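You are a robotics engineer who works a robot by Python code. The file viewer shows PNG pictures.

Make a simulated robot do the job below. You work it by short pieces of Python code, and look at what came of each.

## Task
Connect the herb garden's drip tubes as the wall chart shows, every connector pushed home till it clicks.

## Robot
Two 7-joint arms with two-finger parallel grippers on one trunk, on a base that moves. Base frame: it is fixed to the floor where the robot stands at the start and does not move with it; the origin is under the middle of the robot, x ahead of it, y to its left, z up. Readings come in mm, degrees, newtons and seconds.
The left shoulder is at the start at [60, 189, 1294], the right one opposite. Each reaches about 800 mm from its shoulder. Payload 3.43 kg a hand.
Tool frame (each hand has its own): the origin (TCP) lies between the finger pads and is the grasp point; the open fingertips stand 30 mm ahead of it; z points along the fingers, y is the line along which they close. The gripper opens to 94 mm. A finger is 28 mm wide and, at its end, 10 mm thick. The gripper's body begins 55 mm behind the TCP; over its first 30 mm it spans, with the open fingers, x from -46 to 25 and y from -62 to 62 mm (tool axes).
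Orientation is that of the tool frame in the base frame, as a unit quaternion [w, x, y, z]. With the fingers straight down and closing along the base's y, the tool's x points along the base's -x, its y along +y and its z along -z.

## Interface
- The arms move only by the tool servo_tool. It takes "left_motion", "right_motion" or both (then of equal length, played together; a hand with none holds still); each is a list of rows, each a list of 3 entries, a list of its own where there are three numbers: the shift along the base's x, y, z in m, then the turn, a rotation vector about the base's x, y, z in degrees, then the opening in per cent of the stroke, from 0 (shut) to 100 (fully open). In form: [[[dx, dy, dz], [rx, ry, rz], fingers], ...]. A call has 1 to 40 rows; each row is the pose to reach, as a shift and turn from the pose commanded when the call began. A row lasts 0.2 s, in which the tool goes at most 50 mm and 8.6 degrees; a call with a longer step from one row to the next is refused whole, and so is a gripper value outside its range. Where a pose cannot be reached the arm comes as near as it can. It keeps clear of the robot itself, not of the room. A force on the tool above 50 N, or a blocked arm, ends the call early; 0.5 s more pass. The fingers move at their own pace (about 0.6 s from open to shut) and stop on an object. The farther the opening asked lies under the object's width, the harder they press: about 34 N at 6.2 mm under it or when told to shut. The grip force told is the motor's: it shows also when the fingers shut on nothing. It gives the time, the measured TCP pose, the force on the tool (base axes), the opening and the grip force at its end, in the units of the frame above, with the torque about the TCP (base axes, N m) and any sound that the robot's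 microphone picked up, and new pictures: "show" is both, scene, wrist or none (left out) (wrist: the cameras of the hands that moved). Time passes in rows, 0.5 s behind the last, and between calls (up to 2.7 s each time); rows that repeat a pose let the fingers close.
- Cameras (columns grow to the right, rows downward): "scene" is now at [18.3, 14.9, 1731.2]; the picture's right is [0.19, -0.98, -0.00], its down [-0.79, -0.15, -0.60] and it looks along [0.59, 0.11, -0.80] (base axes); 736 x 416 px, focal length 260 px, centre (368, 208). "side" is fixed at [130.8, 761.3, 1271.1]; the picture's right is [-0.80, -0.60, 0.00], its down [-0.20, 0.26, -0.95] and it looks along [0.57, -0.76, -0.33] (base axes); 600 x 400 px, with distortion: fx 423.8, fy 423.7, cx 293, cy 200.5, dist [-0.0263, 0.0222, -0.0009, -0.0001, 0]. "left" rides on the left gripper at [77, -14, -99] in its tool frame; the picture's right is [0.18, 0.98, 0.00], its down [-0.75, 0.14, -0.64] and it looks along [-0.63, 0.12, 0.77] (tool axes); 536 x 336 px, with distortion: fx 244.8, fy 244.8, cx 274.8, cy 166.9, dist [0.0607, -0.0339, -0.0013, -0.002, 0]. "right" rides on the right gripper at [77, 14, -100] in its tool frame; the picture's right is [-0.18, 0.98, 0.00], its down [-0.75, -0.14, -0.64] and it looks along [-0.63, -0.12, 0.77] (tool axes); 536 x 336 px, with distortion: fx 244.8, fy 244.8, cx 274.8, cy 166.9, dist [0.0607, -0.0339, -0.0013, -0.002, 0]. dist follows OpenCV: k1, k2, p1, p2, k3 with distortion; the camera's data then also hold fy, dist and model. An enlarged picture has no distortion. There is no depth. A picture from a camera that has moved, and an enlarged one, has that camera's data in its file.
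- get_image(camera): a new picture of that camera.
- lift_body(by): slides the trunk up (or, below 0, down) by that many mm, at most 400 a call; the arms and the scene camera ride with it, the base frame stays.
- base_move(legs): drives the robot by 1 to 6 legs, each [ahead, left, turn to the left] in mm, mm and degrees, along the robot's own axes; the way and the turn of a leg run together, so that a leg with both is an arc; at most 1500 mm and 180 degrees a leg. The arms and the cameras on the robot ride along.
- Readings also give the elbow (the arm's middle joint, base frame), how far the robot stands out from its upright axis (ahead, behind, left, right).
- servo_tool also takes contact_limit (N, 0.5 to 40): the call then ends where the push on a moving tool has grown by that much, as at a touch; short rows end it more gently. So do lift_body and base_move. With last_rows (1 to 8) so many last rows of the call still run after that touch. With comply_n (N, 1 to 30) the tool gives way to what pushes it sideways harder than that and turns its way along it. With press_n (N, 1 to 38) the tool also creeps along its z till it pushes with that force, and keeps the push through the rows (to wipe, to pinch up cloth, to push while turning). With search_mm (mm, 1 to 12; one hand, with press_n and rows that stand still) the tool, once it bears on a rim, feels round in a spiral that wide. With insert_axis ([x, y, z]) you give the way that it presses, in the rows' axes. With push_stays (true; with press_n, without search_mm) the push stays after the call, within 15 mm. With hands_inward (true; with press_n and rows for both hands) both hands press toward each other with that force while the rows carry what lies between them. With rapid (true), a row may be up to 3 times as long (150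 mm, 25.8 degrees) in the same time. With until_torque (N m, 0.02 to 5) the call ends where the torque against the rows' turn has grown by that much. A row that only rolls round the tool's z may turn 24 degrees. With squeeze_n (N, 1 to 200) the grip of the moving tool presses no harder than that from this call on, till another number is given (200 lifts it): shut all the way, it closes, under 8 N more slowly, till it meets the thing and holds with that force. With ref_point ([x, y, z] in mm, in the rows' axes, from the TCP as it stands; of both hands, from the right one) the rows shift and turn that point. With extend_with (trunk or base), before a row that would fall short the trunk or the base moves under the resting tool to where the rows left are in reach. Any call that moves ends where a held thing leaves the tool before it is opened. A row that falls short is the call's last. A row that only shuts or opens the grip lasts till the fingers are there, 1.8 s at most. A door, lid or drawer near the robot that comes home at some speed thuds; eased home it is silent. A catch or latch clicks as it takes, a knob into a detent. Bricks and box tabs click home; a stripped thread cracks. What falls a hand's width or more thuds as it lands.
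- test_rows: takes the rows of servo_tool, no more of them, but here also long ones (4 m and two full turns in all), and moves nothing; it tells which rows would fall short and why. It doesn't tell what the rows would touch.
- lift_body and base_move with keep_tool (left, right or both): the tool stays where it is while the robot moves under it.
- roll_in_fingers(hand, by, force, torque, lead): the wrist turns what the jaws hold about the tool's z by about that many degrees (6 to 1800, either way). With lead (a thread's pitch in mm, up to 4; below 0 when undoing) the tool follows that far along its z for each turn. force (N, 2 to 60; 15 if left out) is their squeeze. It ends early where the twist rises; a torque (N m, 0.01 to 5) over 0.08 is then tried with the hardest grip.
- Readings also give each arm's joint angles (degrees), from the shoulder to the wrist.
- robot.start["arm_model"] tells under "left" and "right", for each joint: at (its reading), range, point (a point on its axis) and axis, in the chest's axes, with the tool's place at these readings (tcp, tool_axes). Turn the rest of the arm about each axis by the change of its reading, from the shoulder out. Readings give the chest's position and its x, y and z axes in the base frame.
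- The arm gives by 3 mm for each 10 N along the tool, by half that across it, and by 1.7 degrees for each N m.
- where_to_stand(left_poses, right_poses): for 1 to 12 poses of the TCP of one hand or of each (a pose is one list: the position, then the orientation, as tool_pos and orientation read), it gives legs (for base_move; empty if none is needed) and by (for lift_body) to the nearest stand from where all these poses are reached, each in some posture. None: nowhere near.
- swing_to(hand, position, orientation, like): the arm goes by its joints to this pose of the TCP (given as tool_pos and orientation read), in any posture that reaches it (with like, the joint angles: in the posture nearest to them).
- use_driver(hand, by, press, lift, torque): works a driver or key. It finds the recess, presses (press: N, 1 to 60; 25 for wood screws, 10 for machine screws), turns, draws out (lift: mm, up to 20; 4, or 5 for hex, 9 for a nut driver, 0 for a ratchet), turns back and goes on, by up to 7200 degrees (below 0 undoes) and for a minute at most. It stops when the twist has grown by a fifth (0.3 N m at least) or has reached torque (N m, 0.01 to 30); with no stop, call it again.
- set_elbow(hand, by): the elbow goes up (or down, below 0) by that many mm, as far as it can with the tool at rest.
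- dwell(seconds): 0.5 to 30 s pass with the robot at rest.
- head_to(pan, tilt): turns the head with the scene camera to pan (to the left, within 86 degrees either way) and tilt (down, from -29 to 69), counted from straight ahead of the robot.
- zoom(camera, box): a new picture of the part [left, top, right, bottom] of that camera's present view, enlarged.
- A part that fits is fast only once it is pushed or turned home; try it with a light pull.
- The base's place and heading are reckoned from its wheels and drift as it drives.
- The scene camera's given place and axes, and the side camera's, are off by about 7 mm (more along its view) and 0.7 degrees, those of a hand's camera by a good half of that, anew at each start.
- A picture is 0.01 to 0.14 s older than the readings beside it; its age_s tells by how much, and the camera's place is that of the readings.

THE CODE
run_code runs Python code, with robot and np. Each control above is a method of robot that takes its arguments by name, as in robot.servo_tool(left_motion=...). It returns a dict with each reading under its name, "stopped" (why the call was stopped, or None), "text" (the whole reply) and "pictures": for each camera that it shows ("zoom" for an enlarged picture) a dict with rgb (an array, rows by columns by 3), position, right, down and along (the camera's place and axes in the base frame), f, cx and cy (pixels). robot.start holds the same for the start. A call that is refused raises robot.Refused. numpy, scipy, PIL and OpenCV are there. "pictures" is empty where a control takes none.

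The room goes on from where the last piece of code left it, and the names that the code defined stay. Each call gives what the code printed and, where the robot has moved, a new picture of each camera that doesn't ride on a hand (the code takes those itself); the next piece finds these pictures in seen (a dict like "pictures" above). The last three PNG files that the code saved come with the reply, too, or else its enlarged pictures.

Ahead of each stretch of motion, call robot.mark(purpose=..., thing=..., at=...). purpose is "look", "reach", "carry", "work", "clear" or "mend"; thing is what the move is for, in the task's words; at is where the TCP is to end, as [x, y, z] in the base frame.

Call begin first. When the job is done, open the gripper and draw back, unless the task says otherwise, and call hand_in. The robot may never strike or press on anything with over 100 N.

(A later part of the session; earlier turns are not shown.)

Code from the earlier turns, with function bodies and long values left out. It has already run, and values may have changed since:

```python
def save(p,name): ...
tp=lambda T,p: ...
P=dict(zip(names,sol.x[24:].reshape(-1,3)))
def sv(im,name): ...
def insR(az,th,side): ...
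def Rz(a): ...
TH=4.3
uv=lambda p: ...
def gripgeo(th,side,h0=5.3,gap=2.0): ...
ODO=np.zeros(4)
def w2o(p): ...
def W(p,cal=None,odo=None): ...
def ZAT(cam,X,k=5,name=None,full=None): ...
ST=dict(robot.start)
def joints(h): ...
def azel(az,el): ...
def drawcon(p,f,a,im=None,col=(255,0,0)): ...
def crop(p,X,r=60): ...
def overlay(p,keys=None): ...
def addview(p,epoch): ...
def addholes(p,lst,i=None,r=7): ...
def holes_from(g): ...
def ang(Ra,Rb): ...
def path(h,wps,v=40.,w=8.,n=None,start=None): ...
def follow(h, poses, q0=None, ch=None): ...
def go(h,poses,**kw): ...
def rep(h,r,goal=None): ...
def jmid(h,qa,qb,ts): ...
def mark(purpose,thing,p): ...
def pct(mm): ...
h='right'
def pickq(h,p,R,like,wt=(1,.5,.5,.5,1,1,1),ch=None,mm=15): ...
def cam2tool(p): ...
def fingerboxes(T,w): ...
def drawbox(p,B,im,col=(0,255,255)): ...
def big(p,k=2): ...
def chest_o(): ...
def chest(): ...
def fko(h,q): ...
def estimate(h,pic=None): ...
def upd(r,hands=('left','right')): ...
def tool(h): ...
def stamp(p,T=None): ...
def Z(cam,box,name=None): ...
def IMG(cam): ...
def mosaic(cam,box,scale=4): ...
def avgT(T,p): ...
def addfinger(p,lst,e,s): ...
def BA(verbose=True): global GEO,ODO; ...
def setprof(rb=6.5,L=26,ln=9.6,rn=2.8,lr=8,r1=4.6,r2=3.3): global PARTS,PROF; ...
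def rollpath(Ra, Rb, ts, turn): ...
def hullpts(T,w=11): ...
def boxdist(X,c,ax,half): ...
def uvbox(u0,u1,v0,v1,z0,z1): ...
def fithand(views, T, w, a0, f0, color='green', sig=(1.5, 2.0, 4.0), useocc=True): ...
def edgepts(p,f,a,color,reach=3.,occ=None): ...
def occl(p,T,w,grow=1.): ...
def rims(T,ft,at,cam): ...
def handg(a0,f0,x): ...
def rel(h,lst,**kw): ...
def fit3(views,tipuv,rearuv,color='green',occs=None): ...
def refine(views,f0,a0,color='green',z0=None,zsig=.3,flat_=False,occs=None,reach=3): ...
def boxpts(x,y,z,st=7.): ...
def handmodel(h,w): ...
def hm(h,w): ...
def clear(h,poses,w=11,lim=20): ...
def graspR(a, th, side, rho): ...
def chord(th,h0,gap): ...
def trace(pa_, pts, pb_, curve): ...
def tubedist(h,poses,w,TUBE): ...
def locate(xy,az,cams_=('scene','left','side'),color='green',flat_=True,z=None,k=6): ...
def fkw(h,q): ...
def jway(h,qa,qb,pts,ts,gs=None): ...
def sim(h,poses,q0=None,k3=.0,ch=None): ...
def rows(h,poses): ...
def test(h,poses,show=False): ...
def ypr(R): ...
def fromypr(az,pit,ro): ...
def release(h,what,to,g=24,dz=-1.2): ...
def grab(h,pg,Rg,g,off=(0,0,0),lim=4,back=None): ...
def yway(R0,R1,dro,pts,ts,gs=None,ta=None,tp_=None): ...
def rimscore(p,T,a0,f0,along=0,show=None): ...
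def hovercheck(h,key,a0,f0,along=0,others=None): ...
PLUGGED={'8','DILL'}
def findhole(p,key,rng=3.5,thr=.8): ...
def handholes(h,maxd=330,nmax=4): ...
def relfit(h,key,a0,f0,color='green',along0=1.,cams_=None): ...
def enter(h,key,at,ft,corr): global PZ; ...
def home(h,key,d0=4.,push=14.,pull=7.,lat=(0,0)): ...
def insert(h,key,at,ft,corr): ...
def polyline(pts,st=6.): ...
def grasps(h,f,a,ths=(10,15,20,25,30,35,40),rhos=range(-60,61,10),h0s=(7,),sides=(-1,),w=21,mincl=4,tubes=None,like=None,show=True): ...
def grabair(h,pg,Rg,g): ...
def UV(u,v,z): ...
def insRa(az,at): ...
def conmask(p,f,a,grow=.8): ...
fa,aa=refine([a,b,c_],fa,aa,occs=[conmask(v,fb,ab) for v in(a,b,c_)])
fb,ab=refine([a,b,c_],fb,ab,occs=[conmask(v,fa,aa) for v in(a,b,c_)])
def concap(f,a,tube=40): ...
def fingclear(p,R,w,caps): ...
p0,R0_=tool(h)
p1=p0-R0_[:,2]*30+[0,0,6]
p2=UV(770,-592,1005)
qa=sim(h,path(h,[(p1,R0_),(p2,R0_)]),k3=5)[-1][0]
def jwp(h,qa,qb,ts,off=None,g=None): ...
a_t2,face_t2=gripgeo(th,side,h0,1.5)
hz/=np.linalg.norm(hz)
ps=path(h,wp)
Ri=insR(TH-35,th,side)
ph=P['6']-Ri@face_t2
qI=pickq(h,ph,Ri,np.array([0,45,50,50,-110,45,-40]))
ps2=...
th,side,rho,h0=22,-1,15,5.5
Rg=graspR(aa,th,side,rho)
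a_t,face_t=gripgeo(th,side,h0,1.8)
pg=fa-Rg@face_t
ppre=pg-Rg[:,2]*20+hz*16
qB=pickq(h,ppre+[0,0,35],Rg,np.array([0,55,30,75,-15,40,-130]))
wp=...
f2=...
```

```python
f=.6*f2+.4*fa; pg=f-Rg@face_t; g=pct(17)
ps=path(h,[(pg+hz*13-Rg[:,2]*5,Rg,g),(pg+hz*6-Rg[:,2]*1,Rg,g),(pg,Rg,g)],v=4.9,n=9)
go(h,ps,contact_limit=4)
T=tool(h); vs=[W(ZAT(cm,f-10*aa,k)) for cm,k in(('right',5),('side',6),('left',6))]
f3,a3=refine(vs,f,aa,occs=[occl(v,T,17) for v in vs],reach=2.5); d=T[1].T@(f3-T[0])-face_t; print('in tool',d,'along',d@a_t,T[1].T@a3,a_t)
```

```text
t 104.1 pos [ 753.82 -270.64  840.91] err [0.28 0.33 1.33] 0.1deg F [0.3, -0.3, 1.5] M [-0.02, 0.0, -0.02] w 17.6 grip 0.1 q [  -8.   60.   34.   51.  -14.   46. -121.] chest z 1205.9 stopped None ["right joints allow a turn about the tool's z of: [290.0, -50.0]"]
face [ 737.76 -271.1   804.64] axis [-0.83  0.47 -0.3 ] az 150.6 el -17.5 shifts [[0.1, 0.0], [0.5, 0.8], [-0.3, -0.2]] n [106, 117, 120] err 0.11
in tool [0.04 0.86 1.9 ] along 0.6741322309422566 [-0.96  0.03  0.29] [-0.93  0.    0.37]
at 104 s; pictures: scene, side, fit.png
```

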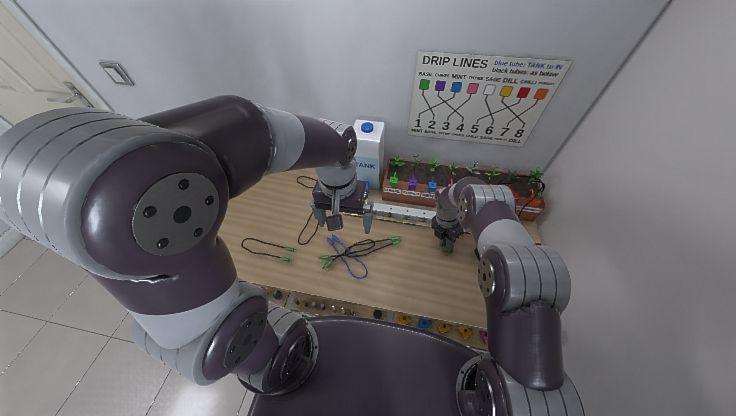

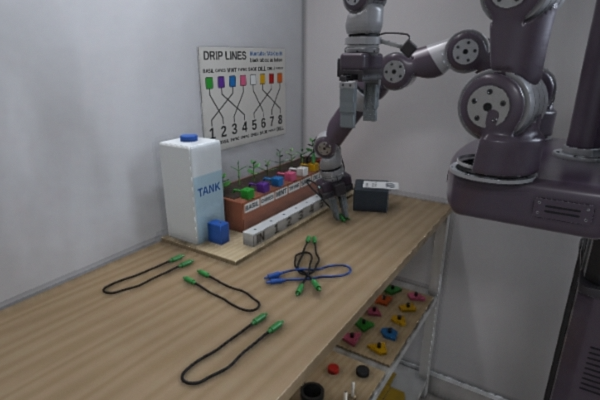

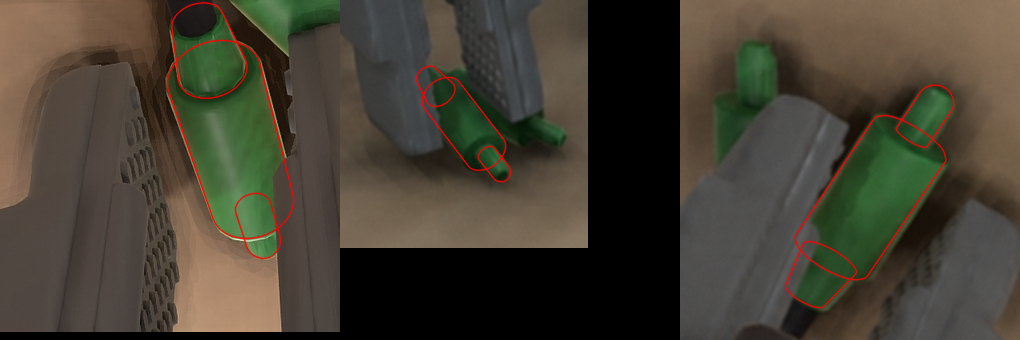

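```python
T=tool(h); side_=-T[1][:,1]*[1,1,0]; side_/=np.linalg.norm(side_)
mark('reach','connector of the third black tube',T[0]+side_*9)
r=rel(h,[(side_*3+[0,0,.5],pct(17)),(side_*6.5+[0,0,.5],pct(17)),(side_*9+[0,0,0],pct(17))])
T=tool(h); vs=[W(ZAT(cm,f-10*aa+side_*6,k)) for cm,k in(('right',5),('side',6),('left',6))]
f4,a4=refine(vs,f3+side_*6.5,a3,occs=[occl(v,T,17) for v in vs],reach=3); d=T[1].T@(f4-T[0])-face_t; print('in tool',d,'along',d@a_t,T[1].T@a4,a_t)
sv(np.hstack([v['rgb'][:332,:536] for v in vs]),'z2.png')
```

```text
t 105.0 pos [ 759.96 -263.06  840.45]  F [-0.3, 0.5, 0.2] M [-0.01, 0.01, 0.02] w 17.6 grip 0.5 q [  -9.   62.   32.   49.  -14.   47. -121.] chest z 1205.9 stopped None ["right joints allow a turn about the tool's z of: [290.0, -50.0]"]
face [ 743.   -264.42  804.24] axis [-0.8   0.52 -0.31] az 147.2 el -18.0 shifts [[0.4, -0.0], [-0.3, 0.7], [0.7, 0.3]] n [104, 120, 120] err 0.11
in tool [-0.16  2.1   2.13] along 0.9456717975381073 [-0.96 -0.03  0.29] [-0.93  0.    0.37]
at 105 s; pictures: scene, side, fit.png, z2.png
```

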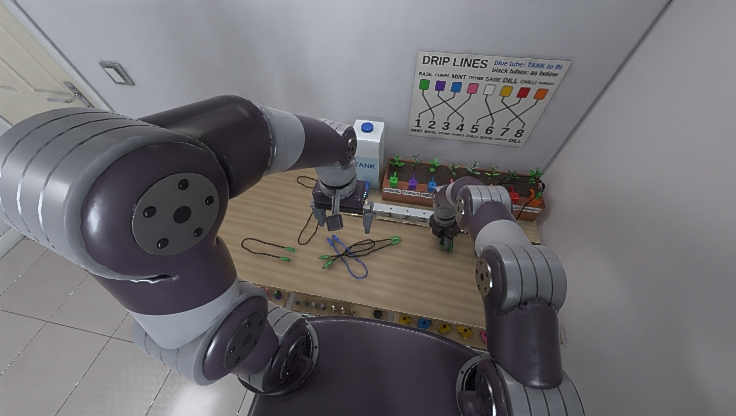

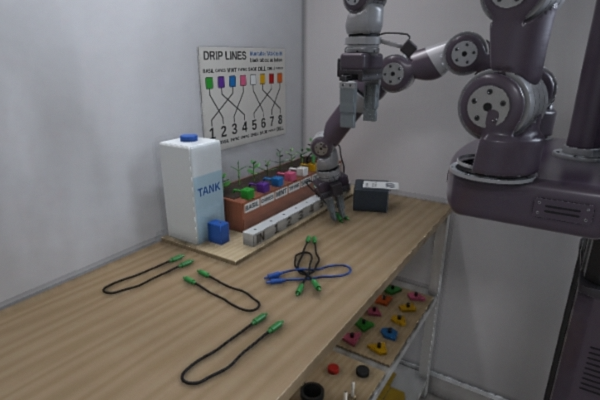

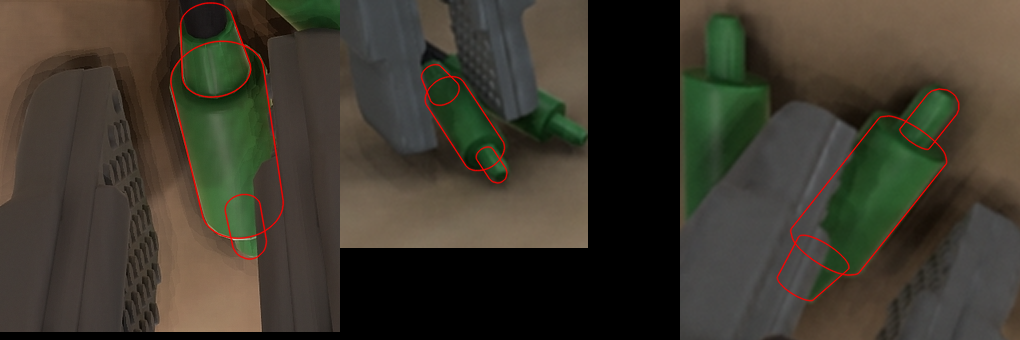

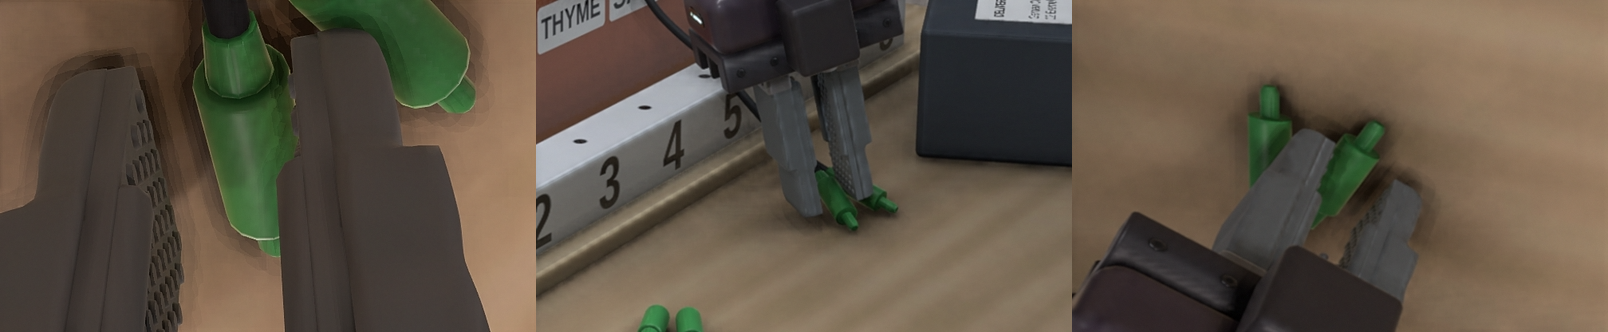

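```python
rho,h0=10,5.8
Rg=graspR(a4,th,side,rho); a_t,face_t=gripgeo(th,side,h0,1.8); pg=f4-Rg@face_t-Rg[:,1]*1.5
print(pg-T[0],ang(Rg,T[1]),clear(h,[(pg,Rg)],16,10),ypr(Rg))
ps=path(h,[(pg,Rg,pct(17))],n=4)
r=go(h,ps,contact_limit=4)
if not r['stopped']:
    r=rel(h,[([0,0,0],pct(10)),([0,0,0],0),([0,0,0],0)])
T=tool(h); v1=W(ZAT('right',tp(T,face_t-12*a_t),5)); at,ft,im=rimscore(v1,T,a_t,face_t,.5); sv(im,'z1.png'); _=ZAT('side',f4,6,'z2.png')
```

```text
[ 0.3  -5.11 -2.88] 6.738717931441528 {'tip/table': 4.5} [-147.56   79.79   68.72]
t 106.4 pos [ 759.96 -268.37  837.89] err [-0.29 -0.2   0.33] 0.2deg F [-0.7, 0.1, -0.9] M [0.0, -0.01, 0.0] w 17.5 grip 0.1 q [  -6.   62.   32.   49.   -5.   46. -130.] chest z 1205.9 stopped None ["right joints allow a turn about the tool's z of: [300.0, -40.0]"]
t 107.4 pos [ 759.65 -268.26  837.67]  F [0.5, -0.4, -0.3] M [-0.03, -0.01, 0.01] w 10.8 grip 31.8 q [  -6.   62.   32.   49.   -5.   46. -130.] chest z 1205.9 stopped None ["right joints allow a turn about the tool's z of: [300.0, -40.0]"]
rim fit [[162.0, -2.7, 4.5], [160.7, -2.8, 4.0], [160.5, -2.7, 5.0]]
at 107 s; pictures: scene, side, z1.png, z2.png
```

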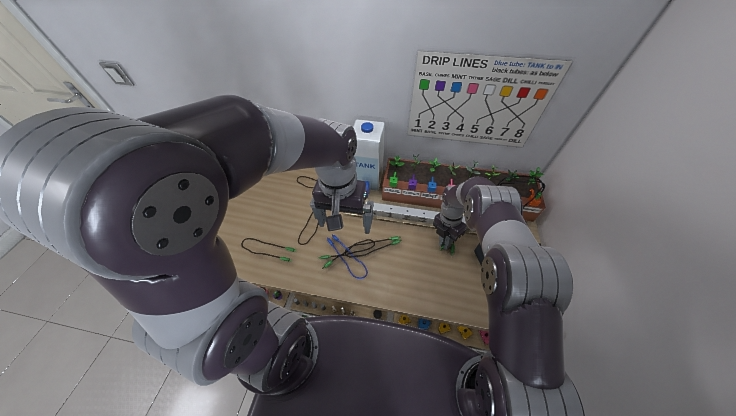

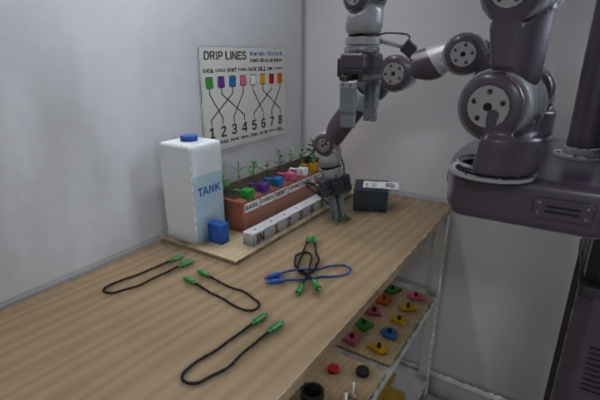

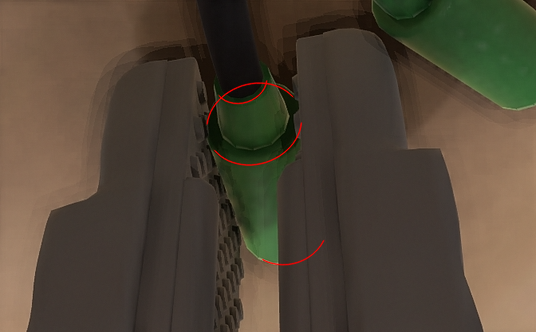

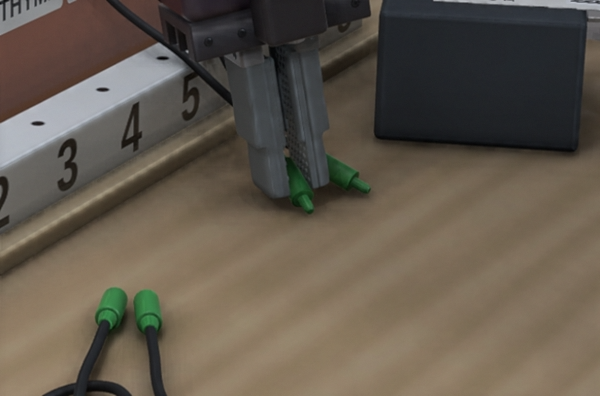

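```python
a_t,face_t=at,ft
Ri=insRa(TH-35,a_t); ph=P['6']+[0,0,21]-Ri@face_t; p0,R0_=tool(h); q0=joints(h)
qI=pickq(h,ph+[0,0,40],Ri,np.array([0,45,50,50,-115,45,-35])); print(qI,clear(h,[(ph-[0,0,21],Ri)]))
wp=[(p0+[-3,2,35],R0_,0,25)]+[(p,fkw(h,q0+(qI-q0)*t)[1]) for p,t in(([755,-275,930],.25),([770,-300,975],.55),([805,-330,970],.85))]+[(ph+[-8,4,25],Ri,0,25),(ph,Ri,0,14)]
ps=path(h,wp,v=34); print(clear(h,ps))
if test(h,ps,True):
    mark('carry','connector to port 6',ph-[0,0,21]); go(h,ps)
    at,ft,corr=relfit(h,'6',a_t,face_t,along0=0); a=W(Z('side',[280,110,400,245],'z2.png')); save(big(IMG(h)),'z3.png')
```

```text
[  -7.08   31.94   81.5    36.57 -120.54   44.3   -28.69] {'tip/manifold': 2.5, 'body/printer': 9.5, 'body/manifold': 14.0}
{'tip/table': 16.2}
16 rows; min margin 2 min |j6| 45 err 0.0 end [  -7.   51.   52.   60. -130.   52.  -14.]
[  -6.   61.   28.   54.   -5.   46. -130.]
[  -9.   54.   25.   64.  -14.   45. -119.]
[-14.  49.  24.  71. -33.  48. -98.]
[-17.  43.  27.  78. -54.  48. -77.]
[-17.  39.  34.  81. -79.  47. -53.]
[ -14.   38.   43.   79. -106.   50.  -30.]
[  -9.   44.   50.   69. -126.   52.  -16.]
[  -7.   50.   52.   62. -130.   52.  -14.]
every row is in reach
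t 110.9 pos [ 840.93 -350.15  897.04] err [-0.19  1.21  0.66] 0.1deg F [-0.1, 0.9, 0.4] M [-0.02, -0.03, -0.02] w 10.7 grip 31.3 q [  -7.   43.   72.   41. -125.   48.  -22.] chest z 1200.3 stopped None ["right joints allow a turn about the tool's z of: [210.0, -160.0]"]
rim fit [[206.0, 0.6, -1.0], [205.5, 0.6, -1.5], [199.3, 0.7, -1.0]]
holes [('SAGE', [-2.0, -3.0]), ('THYME', [-3.7, -2.7])] views [('side', True, 75), ('scene', True, 0), ('left', True, 0)]
tool corr [-0.11  0.23 -2.48] [-0.04  0.02  0.05] along -1.0 | tip-hole [-0.91  1.81  9.98] axis [-0.02  0.01 -1.  ]
at 111 s; pictures: scene, side, z1.png, z2.png, z3.png
```

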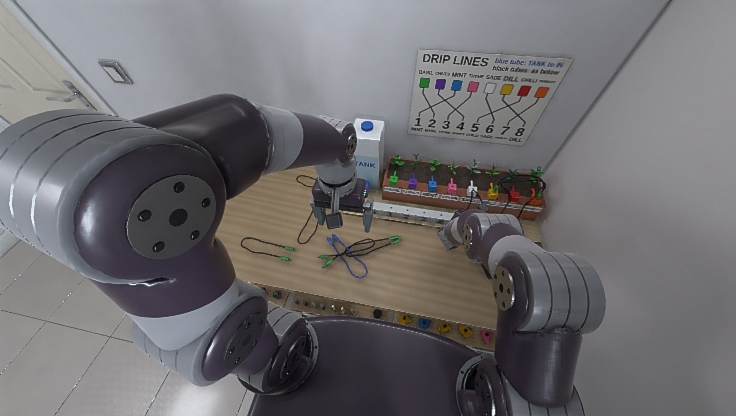

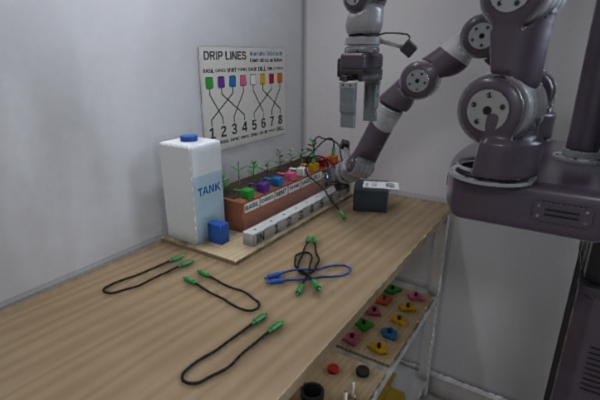

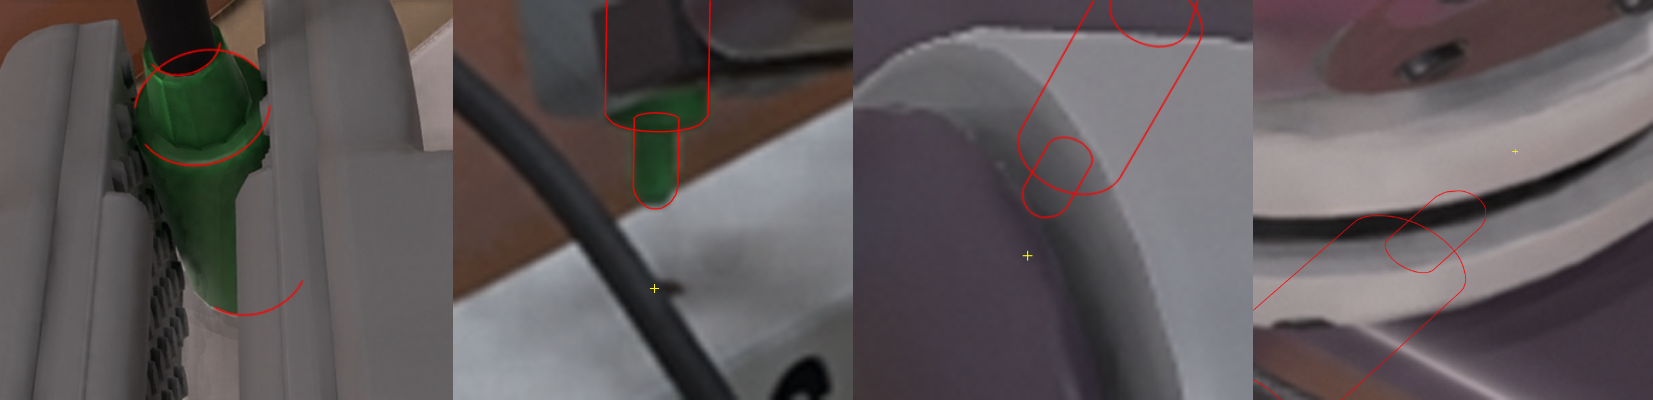

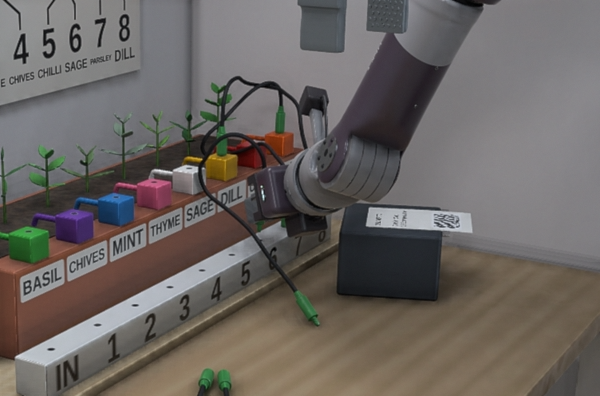

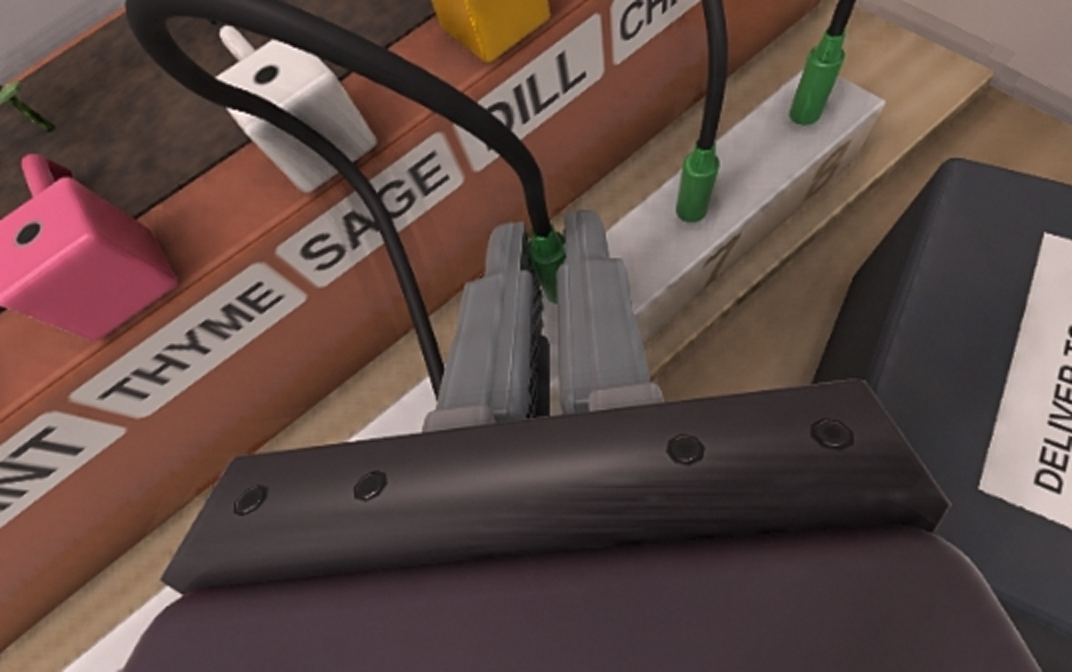

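```python
def home(h,key,d0=4.,lat=(0,0),lim=17):
    zs=[z for z in(6,8.2,10.2,12,13.3,14.4,15.4,16.3,17.1,17.8) if z>d0+1]
    r=rel(h,[([*lat,d0-z],0) for z in zs],contact_limit=lim); d=PZ[2]-tool(h)[0][2]; print('depth %.1f'%d)
    if 'snap' not in r['text']: return False
    PLUGGED.add(key); F=r[h+'_ft_force'][2]; up=max(F,0)*.42+1.7
    mark('work','light pull on connector in '+key,tool(h)[0])
    r=rel(h,[([0,0,up*.6],0)]+[([0,0,up],0)]*3); print('pull: moved %.1f'%(d-(PZ[2]-tool(h)[0][2])),'mean F',r.get(h+'_mean force'))
    v=W(ZAT('side',P[key]+[0,0,15],6)); sv(big(crop(v,P[key]+[0,0,12],50),5)['rgb'],'z1.png')
    return True
def insert(h,key,at,ft,corr):
    r,d=enter(h,key,at,ft,corr); F=np.array(r[h+'_ft_force'])
    if r['stopped'] and d<1.8 or np.linalg.norm(F[:2])>4.5: return None
    Fw=Rz(ODO[3])@F; lat=Fw[:2]*.17 if np.linalg.norm(F[:2])>1.5 else np.zeros(2)
    return home(h,key,d if r['stopped'] else 4.,tuple(lat))
print(insert(h,'6',at,ft,corr))
```

```text
t 112.8 pos [ 840.49 -351.5   884.35] err [-0.59 -0.03  1.83] 0.3deg F [-0.3, 0.9, 2.8] M [0.01, -0.02, -0.02] w 10.7 grip 30.7 q [  -7.   47.   72.   38. -127.   49.  -20.] chest z 1199.3 stopped None ["right joints allow a turn about the tool's z of: [210.0, -160.0]"]
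depth 2.2
t 115.1 pos [ 840.84 -351.5   876.1 ]  F [-6.0, 0.9, 14.9] M [-0.11, -0.1, -0.05] w 10.7 grip 30.7 q [  -7.   50.   70.   37. -127.   50.  -20.] chest z 1200.1 stopped None ["right joints allow a turn about the tool's z of: [200.0, -160.0]", 'heard: snap']
depth 10.4
t 116.7 pos [ 840.38 -351.27  876.6 ]  F [-1.5, 4.6, 0.0] M [0.09, 0.06, 0.06] w 10.7 grip 31.0 q [  -7.   48.   71.   38. -127.   49.  -20.] chest z 1200.4 stopped None ["right joints allow a turn about the tool's z of: [200.0, -160.0]"]
pull: moved 0.5 mean F [-1.58, 3.68, -0.26]
True
at 117 s; pictures: scene, side, z1.png
```

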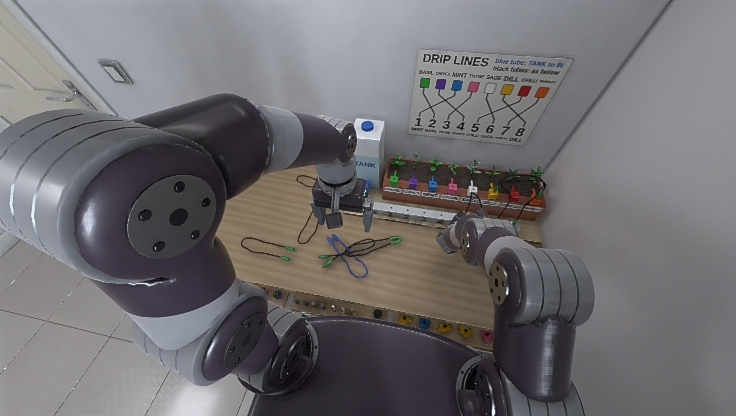

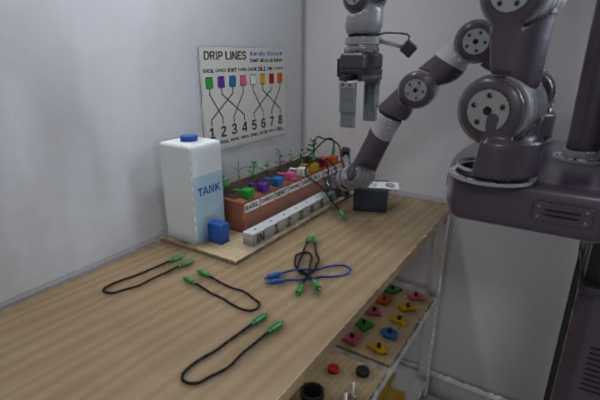

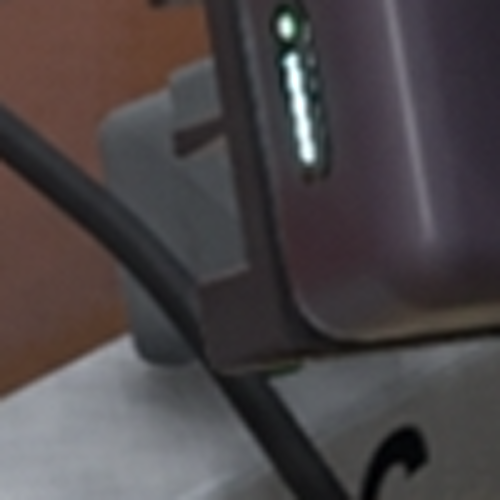

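```python
def home(h,key,d0=4.,lat=(0,0),lim=17):
    zs=[z for z in(6,8.2,10.2,12,13.3,14.4,15.4,16.3,17.) if z>d0+1]
    r=rel(h,[([*lat,d0-z],0) for z in zs],contact_limit=lim); d=PZ[2]-tool(h)[0][2]; print('depth %.1f'%d)
    if 'snap' not in r['text']: return False
    PLUGGED.add(key); F=r[h+'_ft_force'][2]; up=2.6 if r['stopped'] else np.clip(17-d,max(F,0)*.4,max(F,0)*.55+1)+2.4
    mark('work','light pull on connector in '+key,tool(h)[0])
    r=rel(h,[([0,0,up*.6],0)]+[([0,0,up],0)]*3); print('pull: moved %.1f'%(d-(PZ[2]-tool(h)[0][2])),'mean F',r.get(h+'_mean force'))
    v=W(ZAT('side',P[key]+[0,0,15],6)); sv(big(crop(v,P[key]+[0,0,12],50),5)['rgb'],'z1.png')
    return True
r=rel(h,[([0,0,1.6],0)]*3); print(r.get(h+'_mean force'))
X=[755,-285,815]; a=W(ZAT('side',X,6,'z1.png')); b=W(ZAT('left',X,5,'z2.png')); c_=W(ZAT('scene',X,5,'z3.png'))
```

```text
t 117.4 pos [ 840.07 -351.4   877.02]  F [0.2, 4.4, -5.6] M [0.23, 0.08, 0.1] w 10.7 grip 30.9 q [  -7.   48.   71.   38. -127.   49.  -20.] chest z 1199.5 stopped None ["right joints allow a turn about the tool's z of: [200.0, -160.0]"]
[-0.78, 4.33, -4.79]
at 118 s; pictures: scene, side, z1.png, z2.png, z3.png
```

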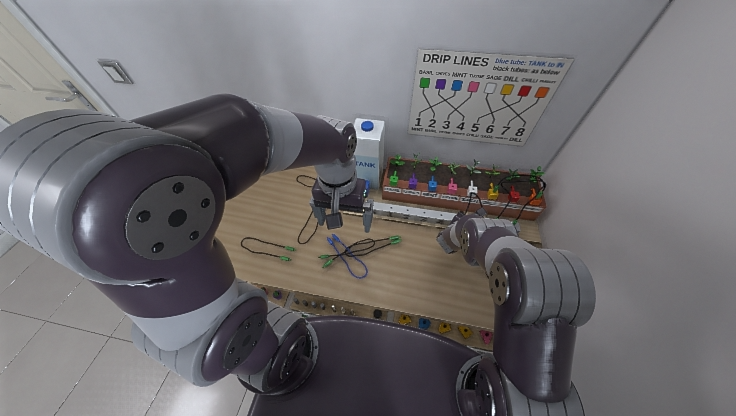

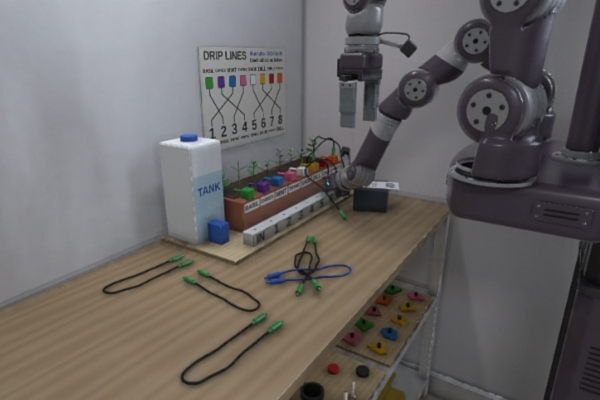

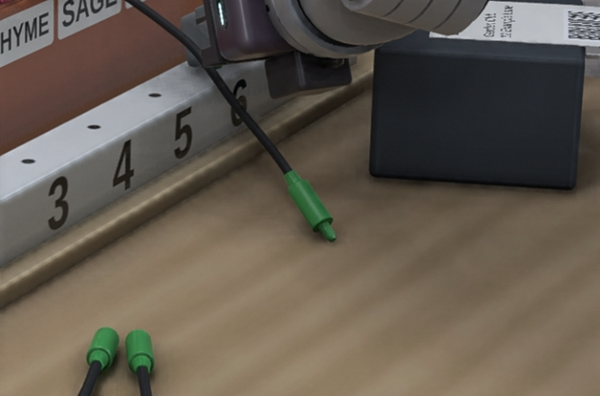

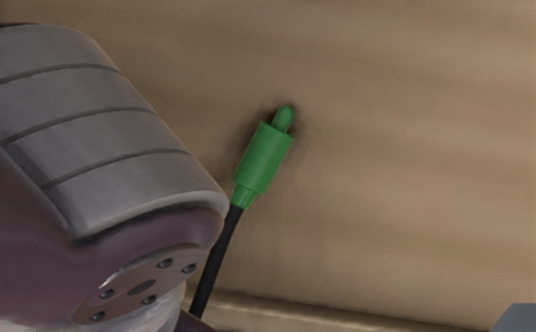

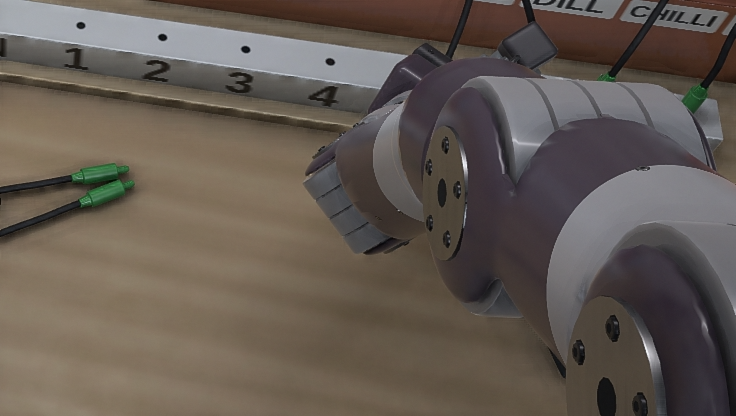

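```python
f,a_=fit3([a,b],[(333,241),(290,105)],[(288,172),(236,206)]); f,a_=refine([a,b],f,a_)
th,side,rho,h0=18,-1,0,7.
Rg=graspR(a_,th,side,rho); a_t2,face_t2=gripgeo(th,side,h0,2.2); pg=f-Rg@face_t2; ppre=pg-Rg[:,2]*28
print(ypr(Rg),clear(h,[(pg,Rg)],21,10),chord(th,h0,2.2))
p0,R0_=tool(h); p1=p0-R0_[:,2]*24+[0,0,10]
qa=sim(h,path(h,[(p1,R0_)]),k3=5)[-1][0]; qB=pickq(h,ppre-Rg[:,2]*25,Rg,np.array([0,45,45,60,-40,25,-120])); print(qa,qB)
wp=[(p1,R0_,pct(22),22)]+jwp(h,qa,qB,(.33,.66),[(0,0,25),(0,0,22)],22)+[(ppre-Rg[:,2]*25,Rg),(ppre,Rg,pct(21),18)]
print([uv(w[0]) for w in wp]); ps=path(h,wp); print(clear(h,ps,22))
Ri=insR(TH-30,th,side); ph=P['SAGE']+[0,0,21]-Ri@face_t2; qI=pickq(h,ph,Ri,np.array([0,45,50,50,-110,45,-40])); print(qI)
ps2=path(h,[(pg,Rg),(pg+[0,0,50],Rg)]+jwp(h,qB,qI,(.3,.6),[(0,0,40),(0,0,50)])+[(ph+[-15,5,25],Ri),(ph,Ri)],start=(ppre,Rg))
test(h,ps+ps2,True)
```

```text
len 45.54705168879205 [0.0, 0.0] [0.2, 0.2]
face [ 741.13 -284.68  805.92] axis [-0.79  0.28 -0.55] az 160.1 el -33.2 shifts [[-0.1, -0.1], [0.1, 0.0]] n [120, 120] err 0.05
[ -19.86   74.78 -180.  ] {'tip/table': 8.8} 18.71420230396248
[  -9.23   41.28   72.27   46.36 -126.76   50.93  -17.47] [  -6.11   29.26   55.21   71.53  -35.53   13.17 -115.76]
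[array([ 793.48, -401.18,  897.38]), array([ 742.42, -416.73,  900.07]), array([ 708.  , -384.61,  892.  ]), array([ 711.  , -336.44,  892.28]), array([ 716.99, -339.12,  868.15])]
{'tip/printer': 0.1, 'tip/manifold': 13.2}
[  -9.03   43.1    77.86   15.53 -118.31   42.91  -39.58]
24 rows; min margin 4 min |j6| 7 err 0.0 end [  -9.   49.   48.   53. -129.   50.  -24.]
[  -8.   46.   71.   42. -127.   49.  -19.]
[  -9.   38.   68.   54. -120.   47.  -24.]
[  -8.   37.   56.   68. -104.   40.  -42.]
[ -7.  38.  45.  81. -90.  29. -57.]
[ -7.  42.  32.  89. -74.  16. -75.]
[ -6.  46.  28.  91. -70.   8. -81.]
[ -5.  50.  31.  83. -72.   8. -80.]
[ -6.  45.  24.  93. -67.  11. -84.]
[ -7.  40.  33.  81. -83.  23. -70.]
[  -8.   39.   41.   71. -101.   32.  -53.]
[ -10.   38.   48.   65. -119.   42.  -34.]
[ -10.   44.   50.   57. -128.   51.  -24.]
every row is in reach
at 118 s; pictures: scene, side, fit.png
```

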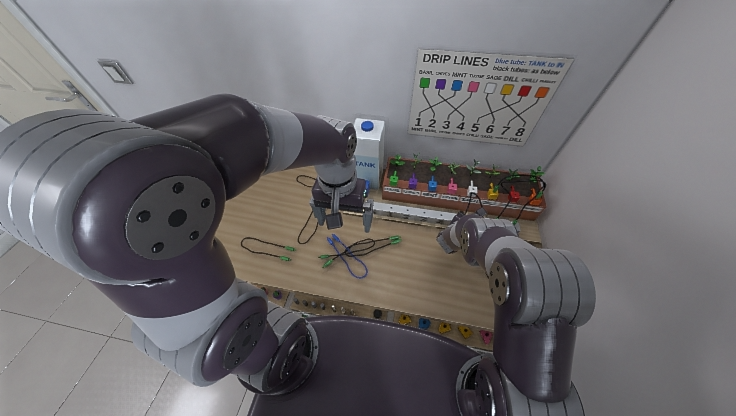

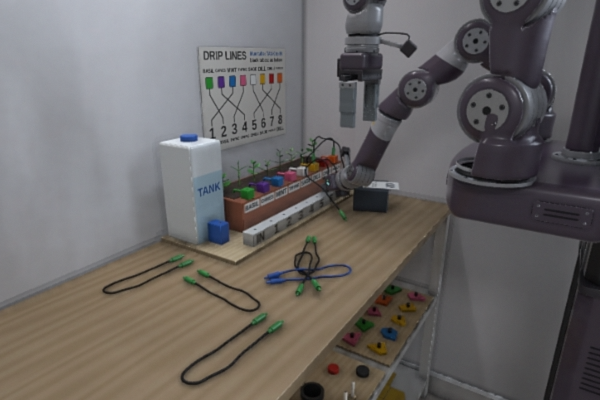

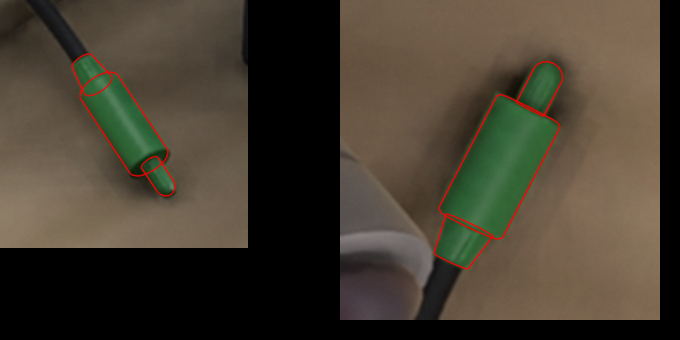

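```python
rho=8; Rg=graspR(a_,th,side,rho); pg=f-Rg@face_t2; ppre=pg-Rg[:,2]*28; print(clear(h,[(pg,Rg)],21,10))
qB=pickq(h,ppre-Rg[:,2]*25,Rg,np.array([0,45,45,60,-50,25,-100]))
wp=[(p1,R0_,pct(22),22)]+[(p,fkw(h,qa+(qB-qa)*t)[1]) for p,t in((UV(762,-375,915),.3),(UV(730,-348,912),.65))]+[(ppre-Rg[:,2]*25,Rg),(ppre,Rg,pct(21),18)]
ps=path(h,wp); cl=clear(h,ps,22); print(cl)
if test(h,ps) and min(list(cl.values())+[99])>6:
    release(h,'connector in port 6',p1,g=22,dz=-1.8)
    mark('reach','free connector of the tube in port 6',pg); go(h,path(h,wp))
    T=tool(h); vs=[W(ZAT(cm,f-10*a_,k)) for cm,k in(('right',4),('side',6),('left',6))]
    f2,a2=refine(vs,f,a_,occs=[occl(v,T,21) for v in vs]); print(f2-f); _=Z('side',[280,110,400,245],'z2.png')
```

```text
{'tip/table': 6.4}
{'tip/manifold': 12.4, 'body/printer': 19.1}
11 rows; min margin 4 min |j6| 18 err 0.0 end [-10.  50.  27.  84. -54.  18. -91.]
every row is in reach
t 118.5 pos [ 841.57 -353.38  876.8 ]  F [-0.3, -0.6, -0.8] M [0.02, 0.01, 0.04] w 21.6 grip 0.0 q [  -7.   49.   71.   37. -127.   50.  -20.] chest z 1200.3 stopped None ["right joints allow a turn about the tool's z of: [200.0, -160.0]"]
t 121.3 pos [ 742.84 -276.19  868.98] err [-0.3   1.45  1.26] 0.2deg F [-0.3, -0.2, -0.6] M [0.03, 0.0, 0.0] w 21.6 grip 0.2 q [-10.  43.  40.  74. -48.  20. -98.] chest z 1201.4 stopped None ["right joints allow a turn about the tool's z of: [290.0, -90.0]"]
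face [ 739.65 -283.25  806.2 ] axis [-0.78  0.28 -0.55] az 160.1 el -33.5 shifts [[-0.0, -0.1], [0.1, -0.2], [-0.1, -0.4]] n [107, 120, 120] err 0.09
[-1.48  1.43  0.28]
at 121 s; pictures: scene, side, fit.png, z2.png
```

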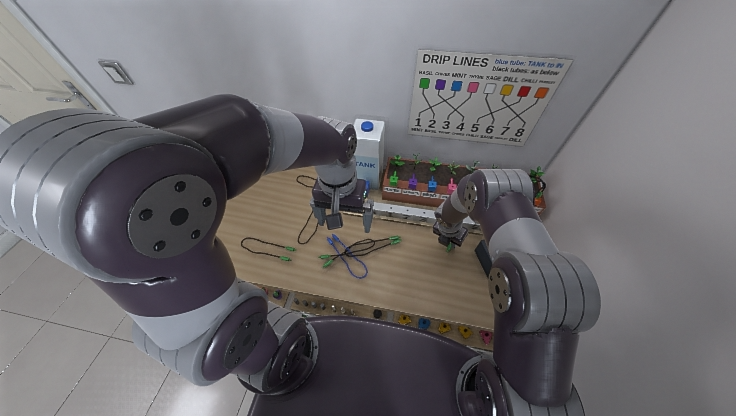

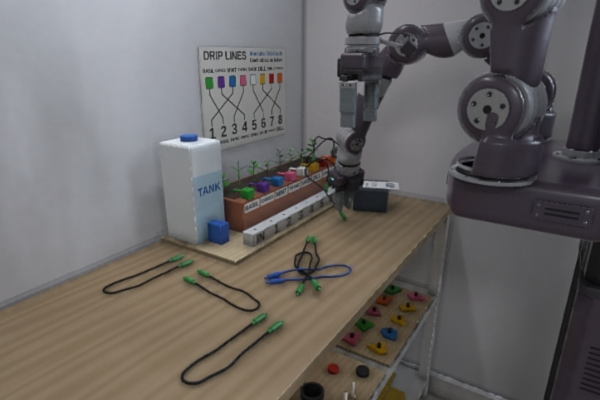

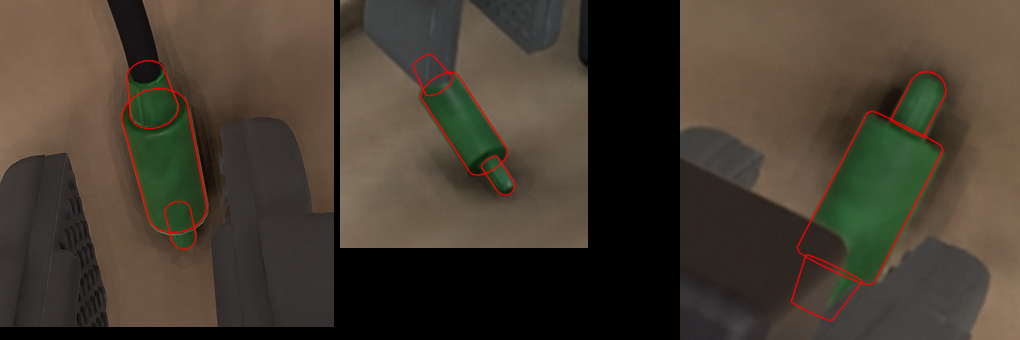

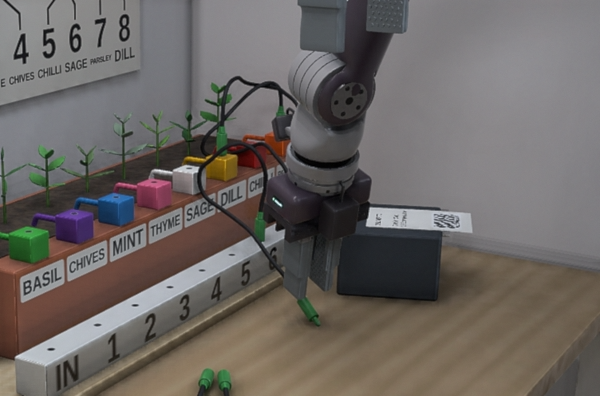

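```python
a_t,face_t=a_t2,face_t2; f=f2; pg=f-Rg@face_t; grabair(h,pg,Rg,21)
T=tool(h); at,ft,im=rimscore(W(ZAT(h,tp(T,face_t-12*a_t),6)),T,a_t,face_t,0); a_t,face_t=at,ft
Ri=insRa(TH-30,a_t); ph=P['SAGE']+[0,0,21]-Ri@face_t; p0,R0_=T; q0=joints(h); qI=pickq(h,ph,Ri,np.array([0,45,50,50,-115,45,-35]))
wp=[(p0+[-2,1,35],R0_,0,25)]+[(p,fkw(h,q0+(qI-q0)*t)[1]) for p,t in(([765,-270,945],.3),([805,-272,1000],.65))]+[(ph+[-42,20,32],Ri),(ph+[-8,4,14],Ri,0,22),(ph,Ri,0,14)]
ps=path(h,wp,v=34); print(clear(h,ps))
if ST[h+'_width']>9 and test(h,ps):
    mark('carry','connector to SAGE',ph-[0,0,21]); go(h,ps)
    at,ft,corr=relfit(h,'SAGE',a_t,face_t,along0=0); a=W(Z('side',[280,100,400,235],'z2.png')); save(big(IMG(h)),'z3.png')
```

```text
t 123.6 pos [ 747.19 -282.17  841.26] err [ 0.01 -0.03  0.06] 0.4deg F [-0.2, -0.4, 0.9] M [0.03, 0.06, -0.01] w 10.5 grip 32.4 q [ -9.  48.  40.  70. -49.  20. -96.] chest z 1201.4 stopped None ["right joints allow a turn about the tool's z of: [300.0, -90.0]"]
rim fit [[211.3, 1.9, -2.0], [205.8, 1.8, -2.0], [203.8, 1.9, -2.5]]
{'tip/table': 17.5}
14 rows; min margin 0 min |j6| 19 err 0.8 end [  -9.   49.   52.   49. -129.   52.  -24.]
every row is in reach
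t 126.7 pos [ 910.21 -314.95  969.63] err [ 0.77  0.38 -1.96] 0.5deg F [0.3, 0.2, 0.3] M [0.0, 0.0, 0.02] w 10.6 grip 32.5 q [  -9.   45.   67.   32. -126.   49.  -29.] chest z 1201.0 stopped None ["right joints allow a turn about the tool's z of: [210.0, -150.0]"]
rim fit [[224.1, -0.3, 0.5], [220.6, -0.3, 0.0], [220.5, -0.2, 0.5]]
holes [('CHILLI', [-0.9, -2.1])] views [('side', True, 49), ('scene', True, 0), ('left', False, 0)]
tool corr [-0.68  0.71 -0.13] [ 0.13  0.03 -0.31] along -1.3 | tip-hole [-1.04  1.81 10.  ] axis [ 0.01  0.   -1.  ]
at 127 s; pictures: scene, side, z1.png, z2.png, z3.png
```

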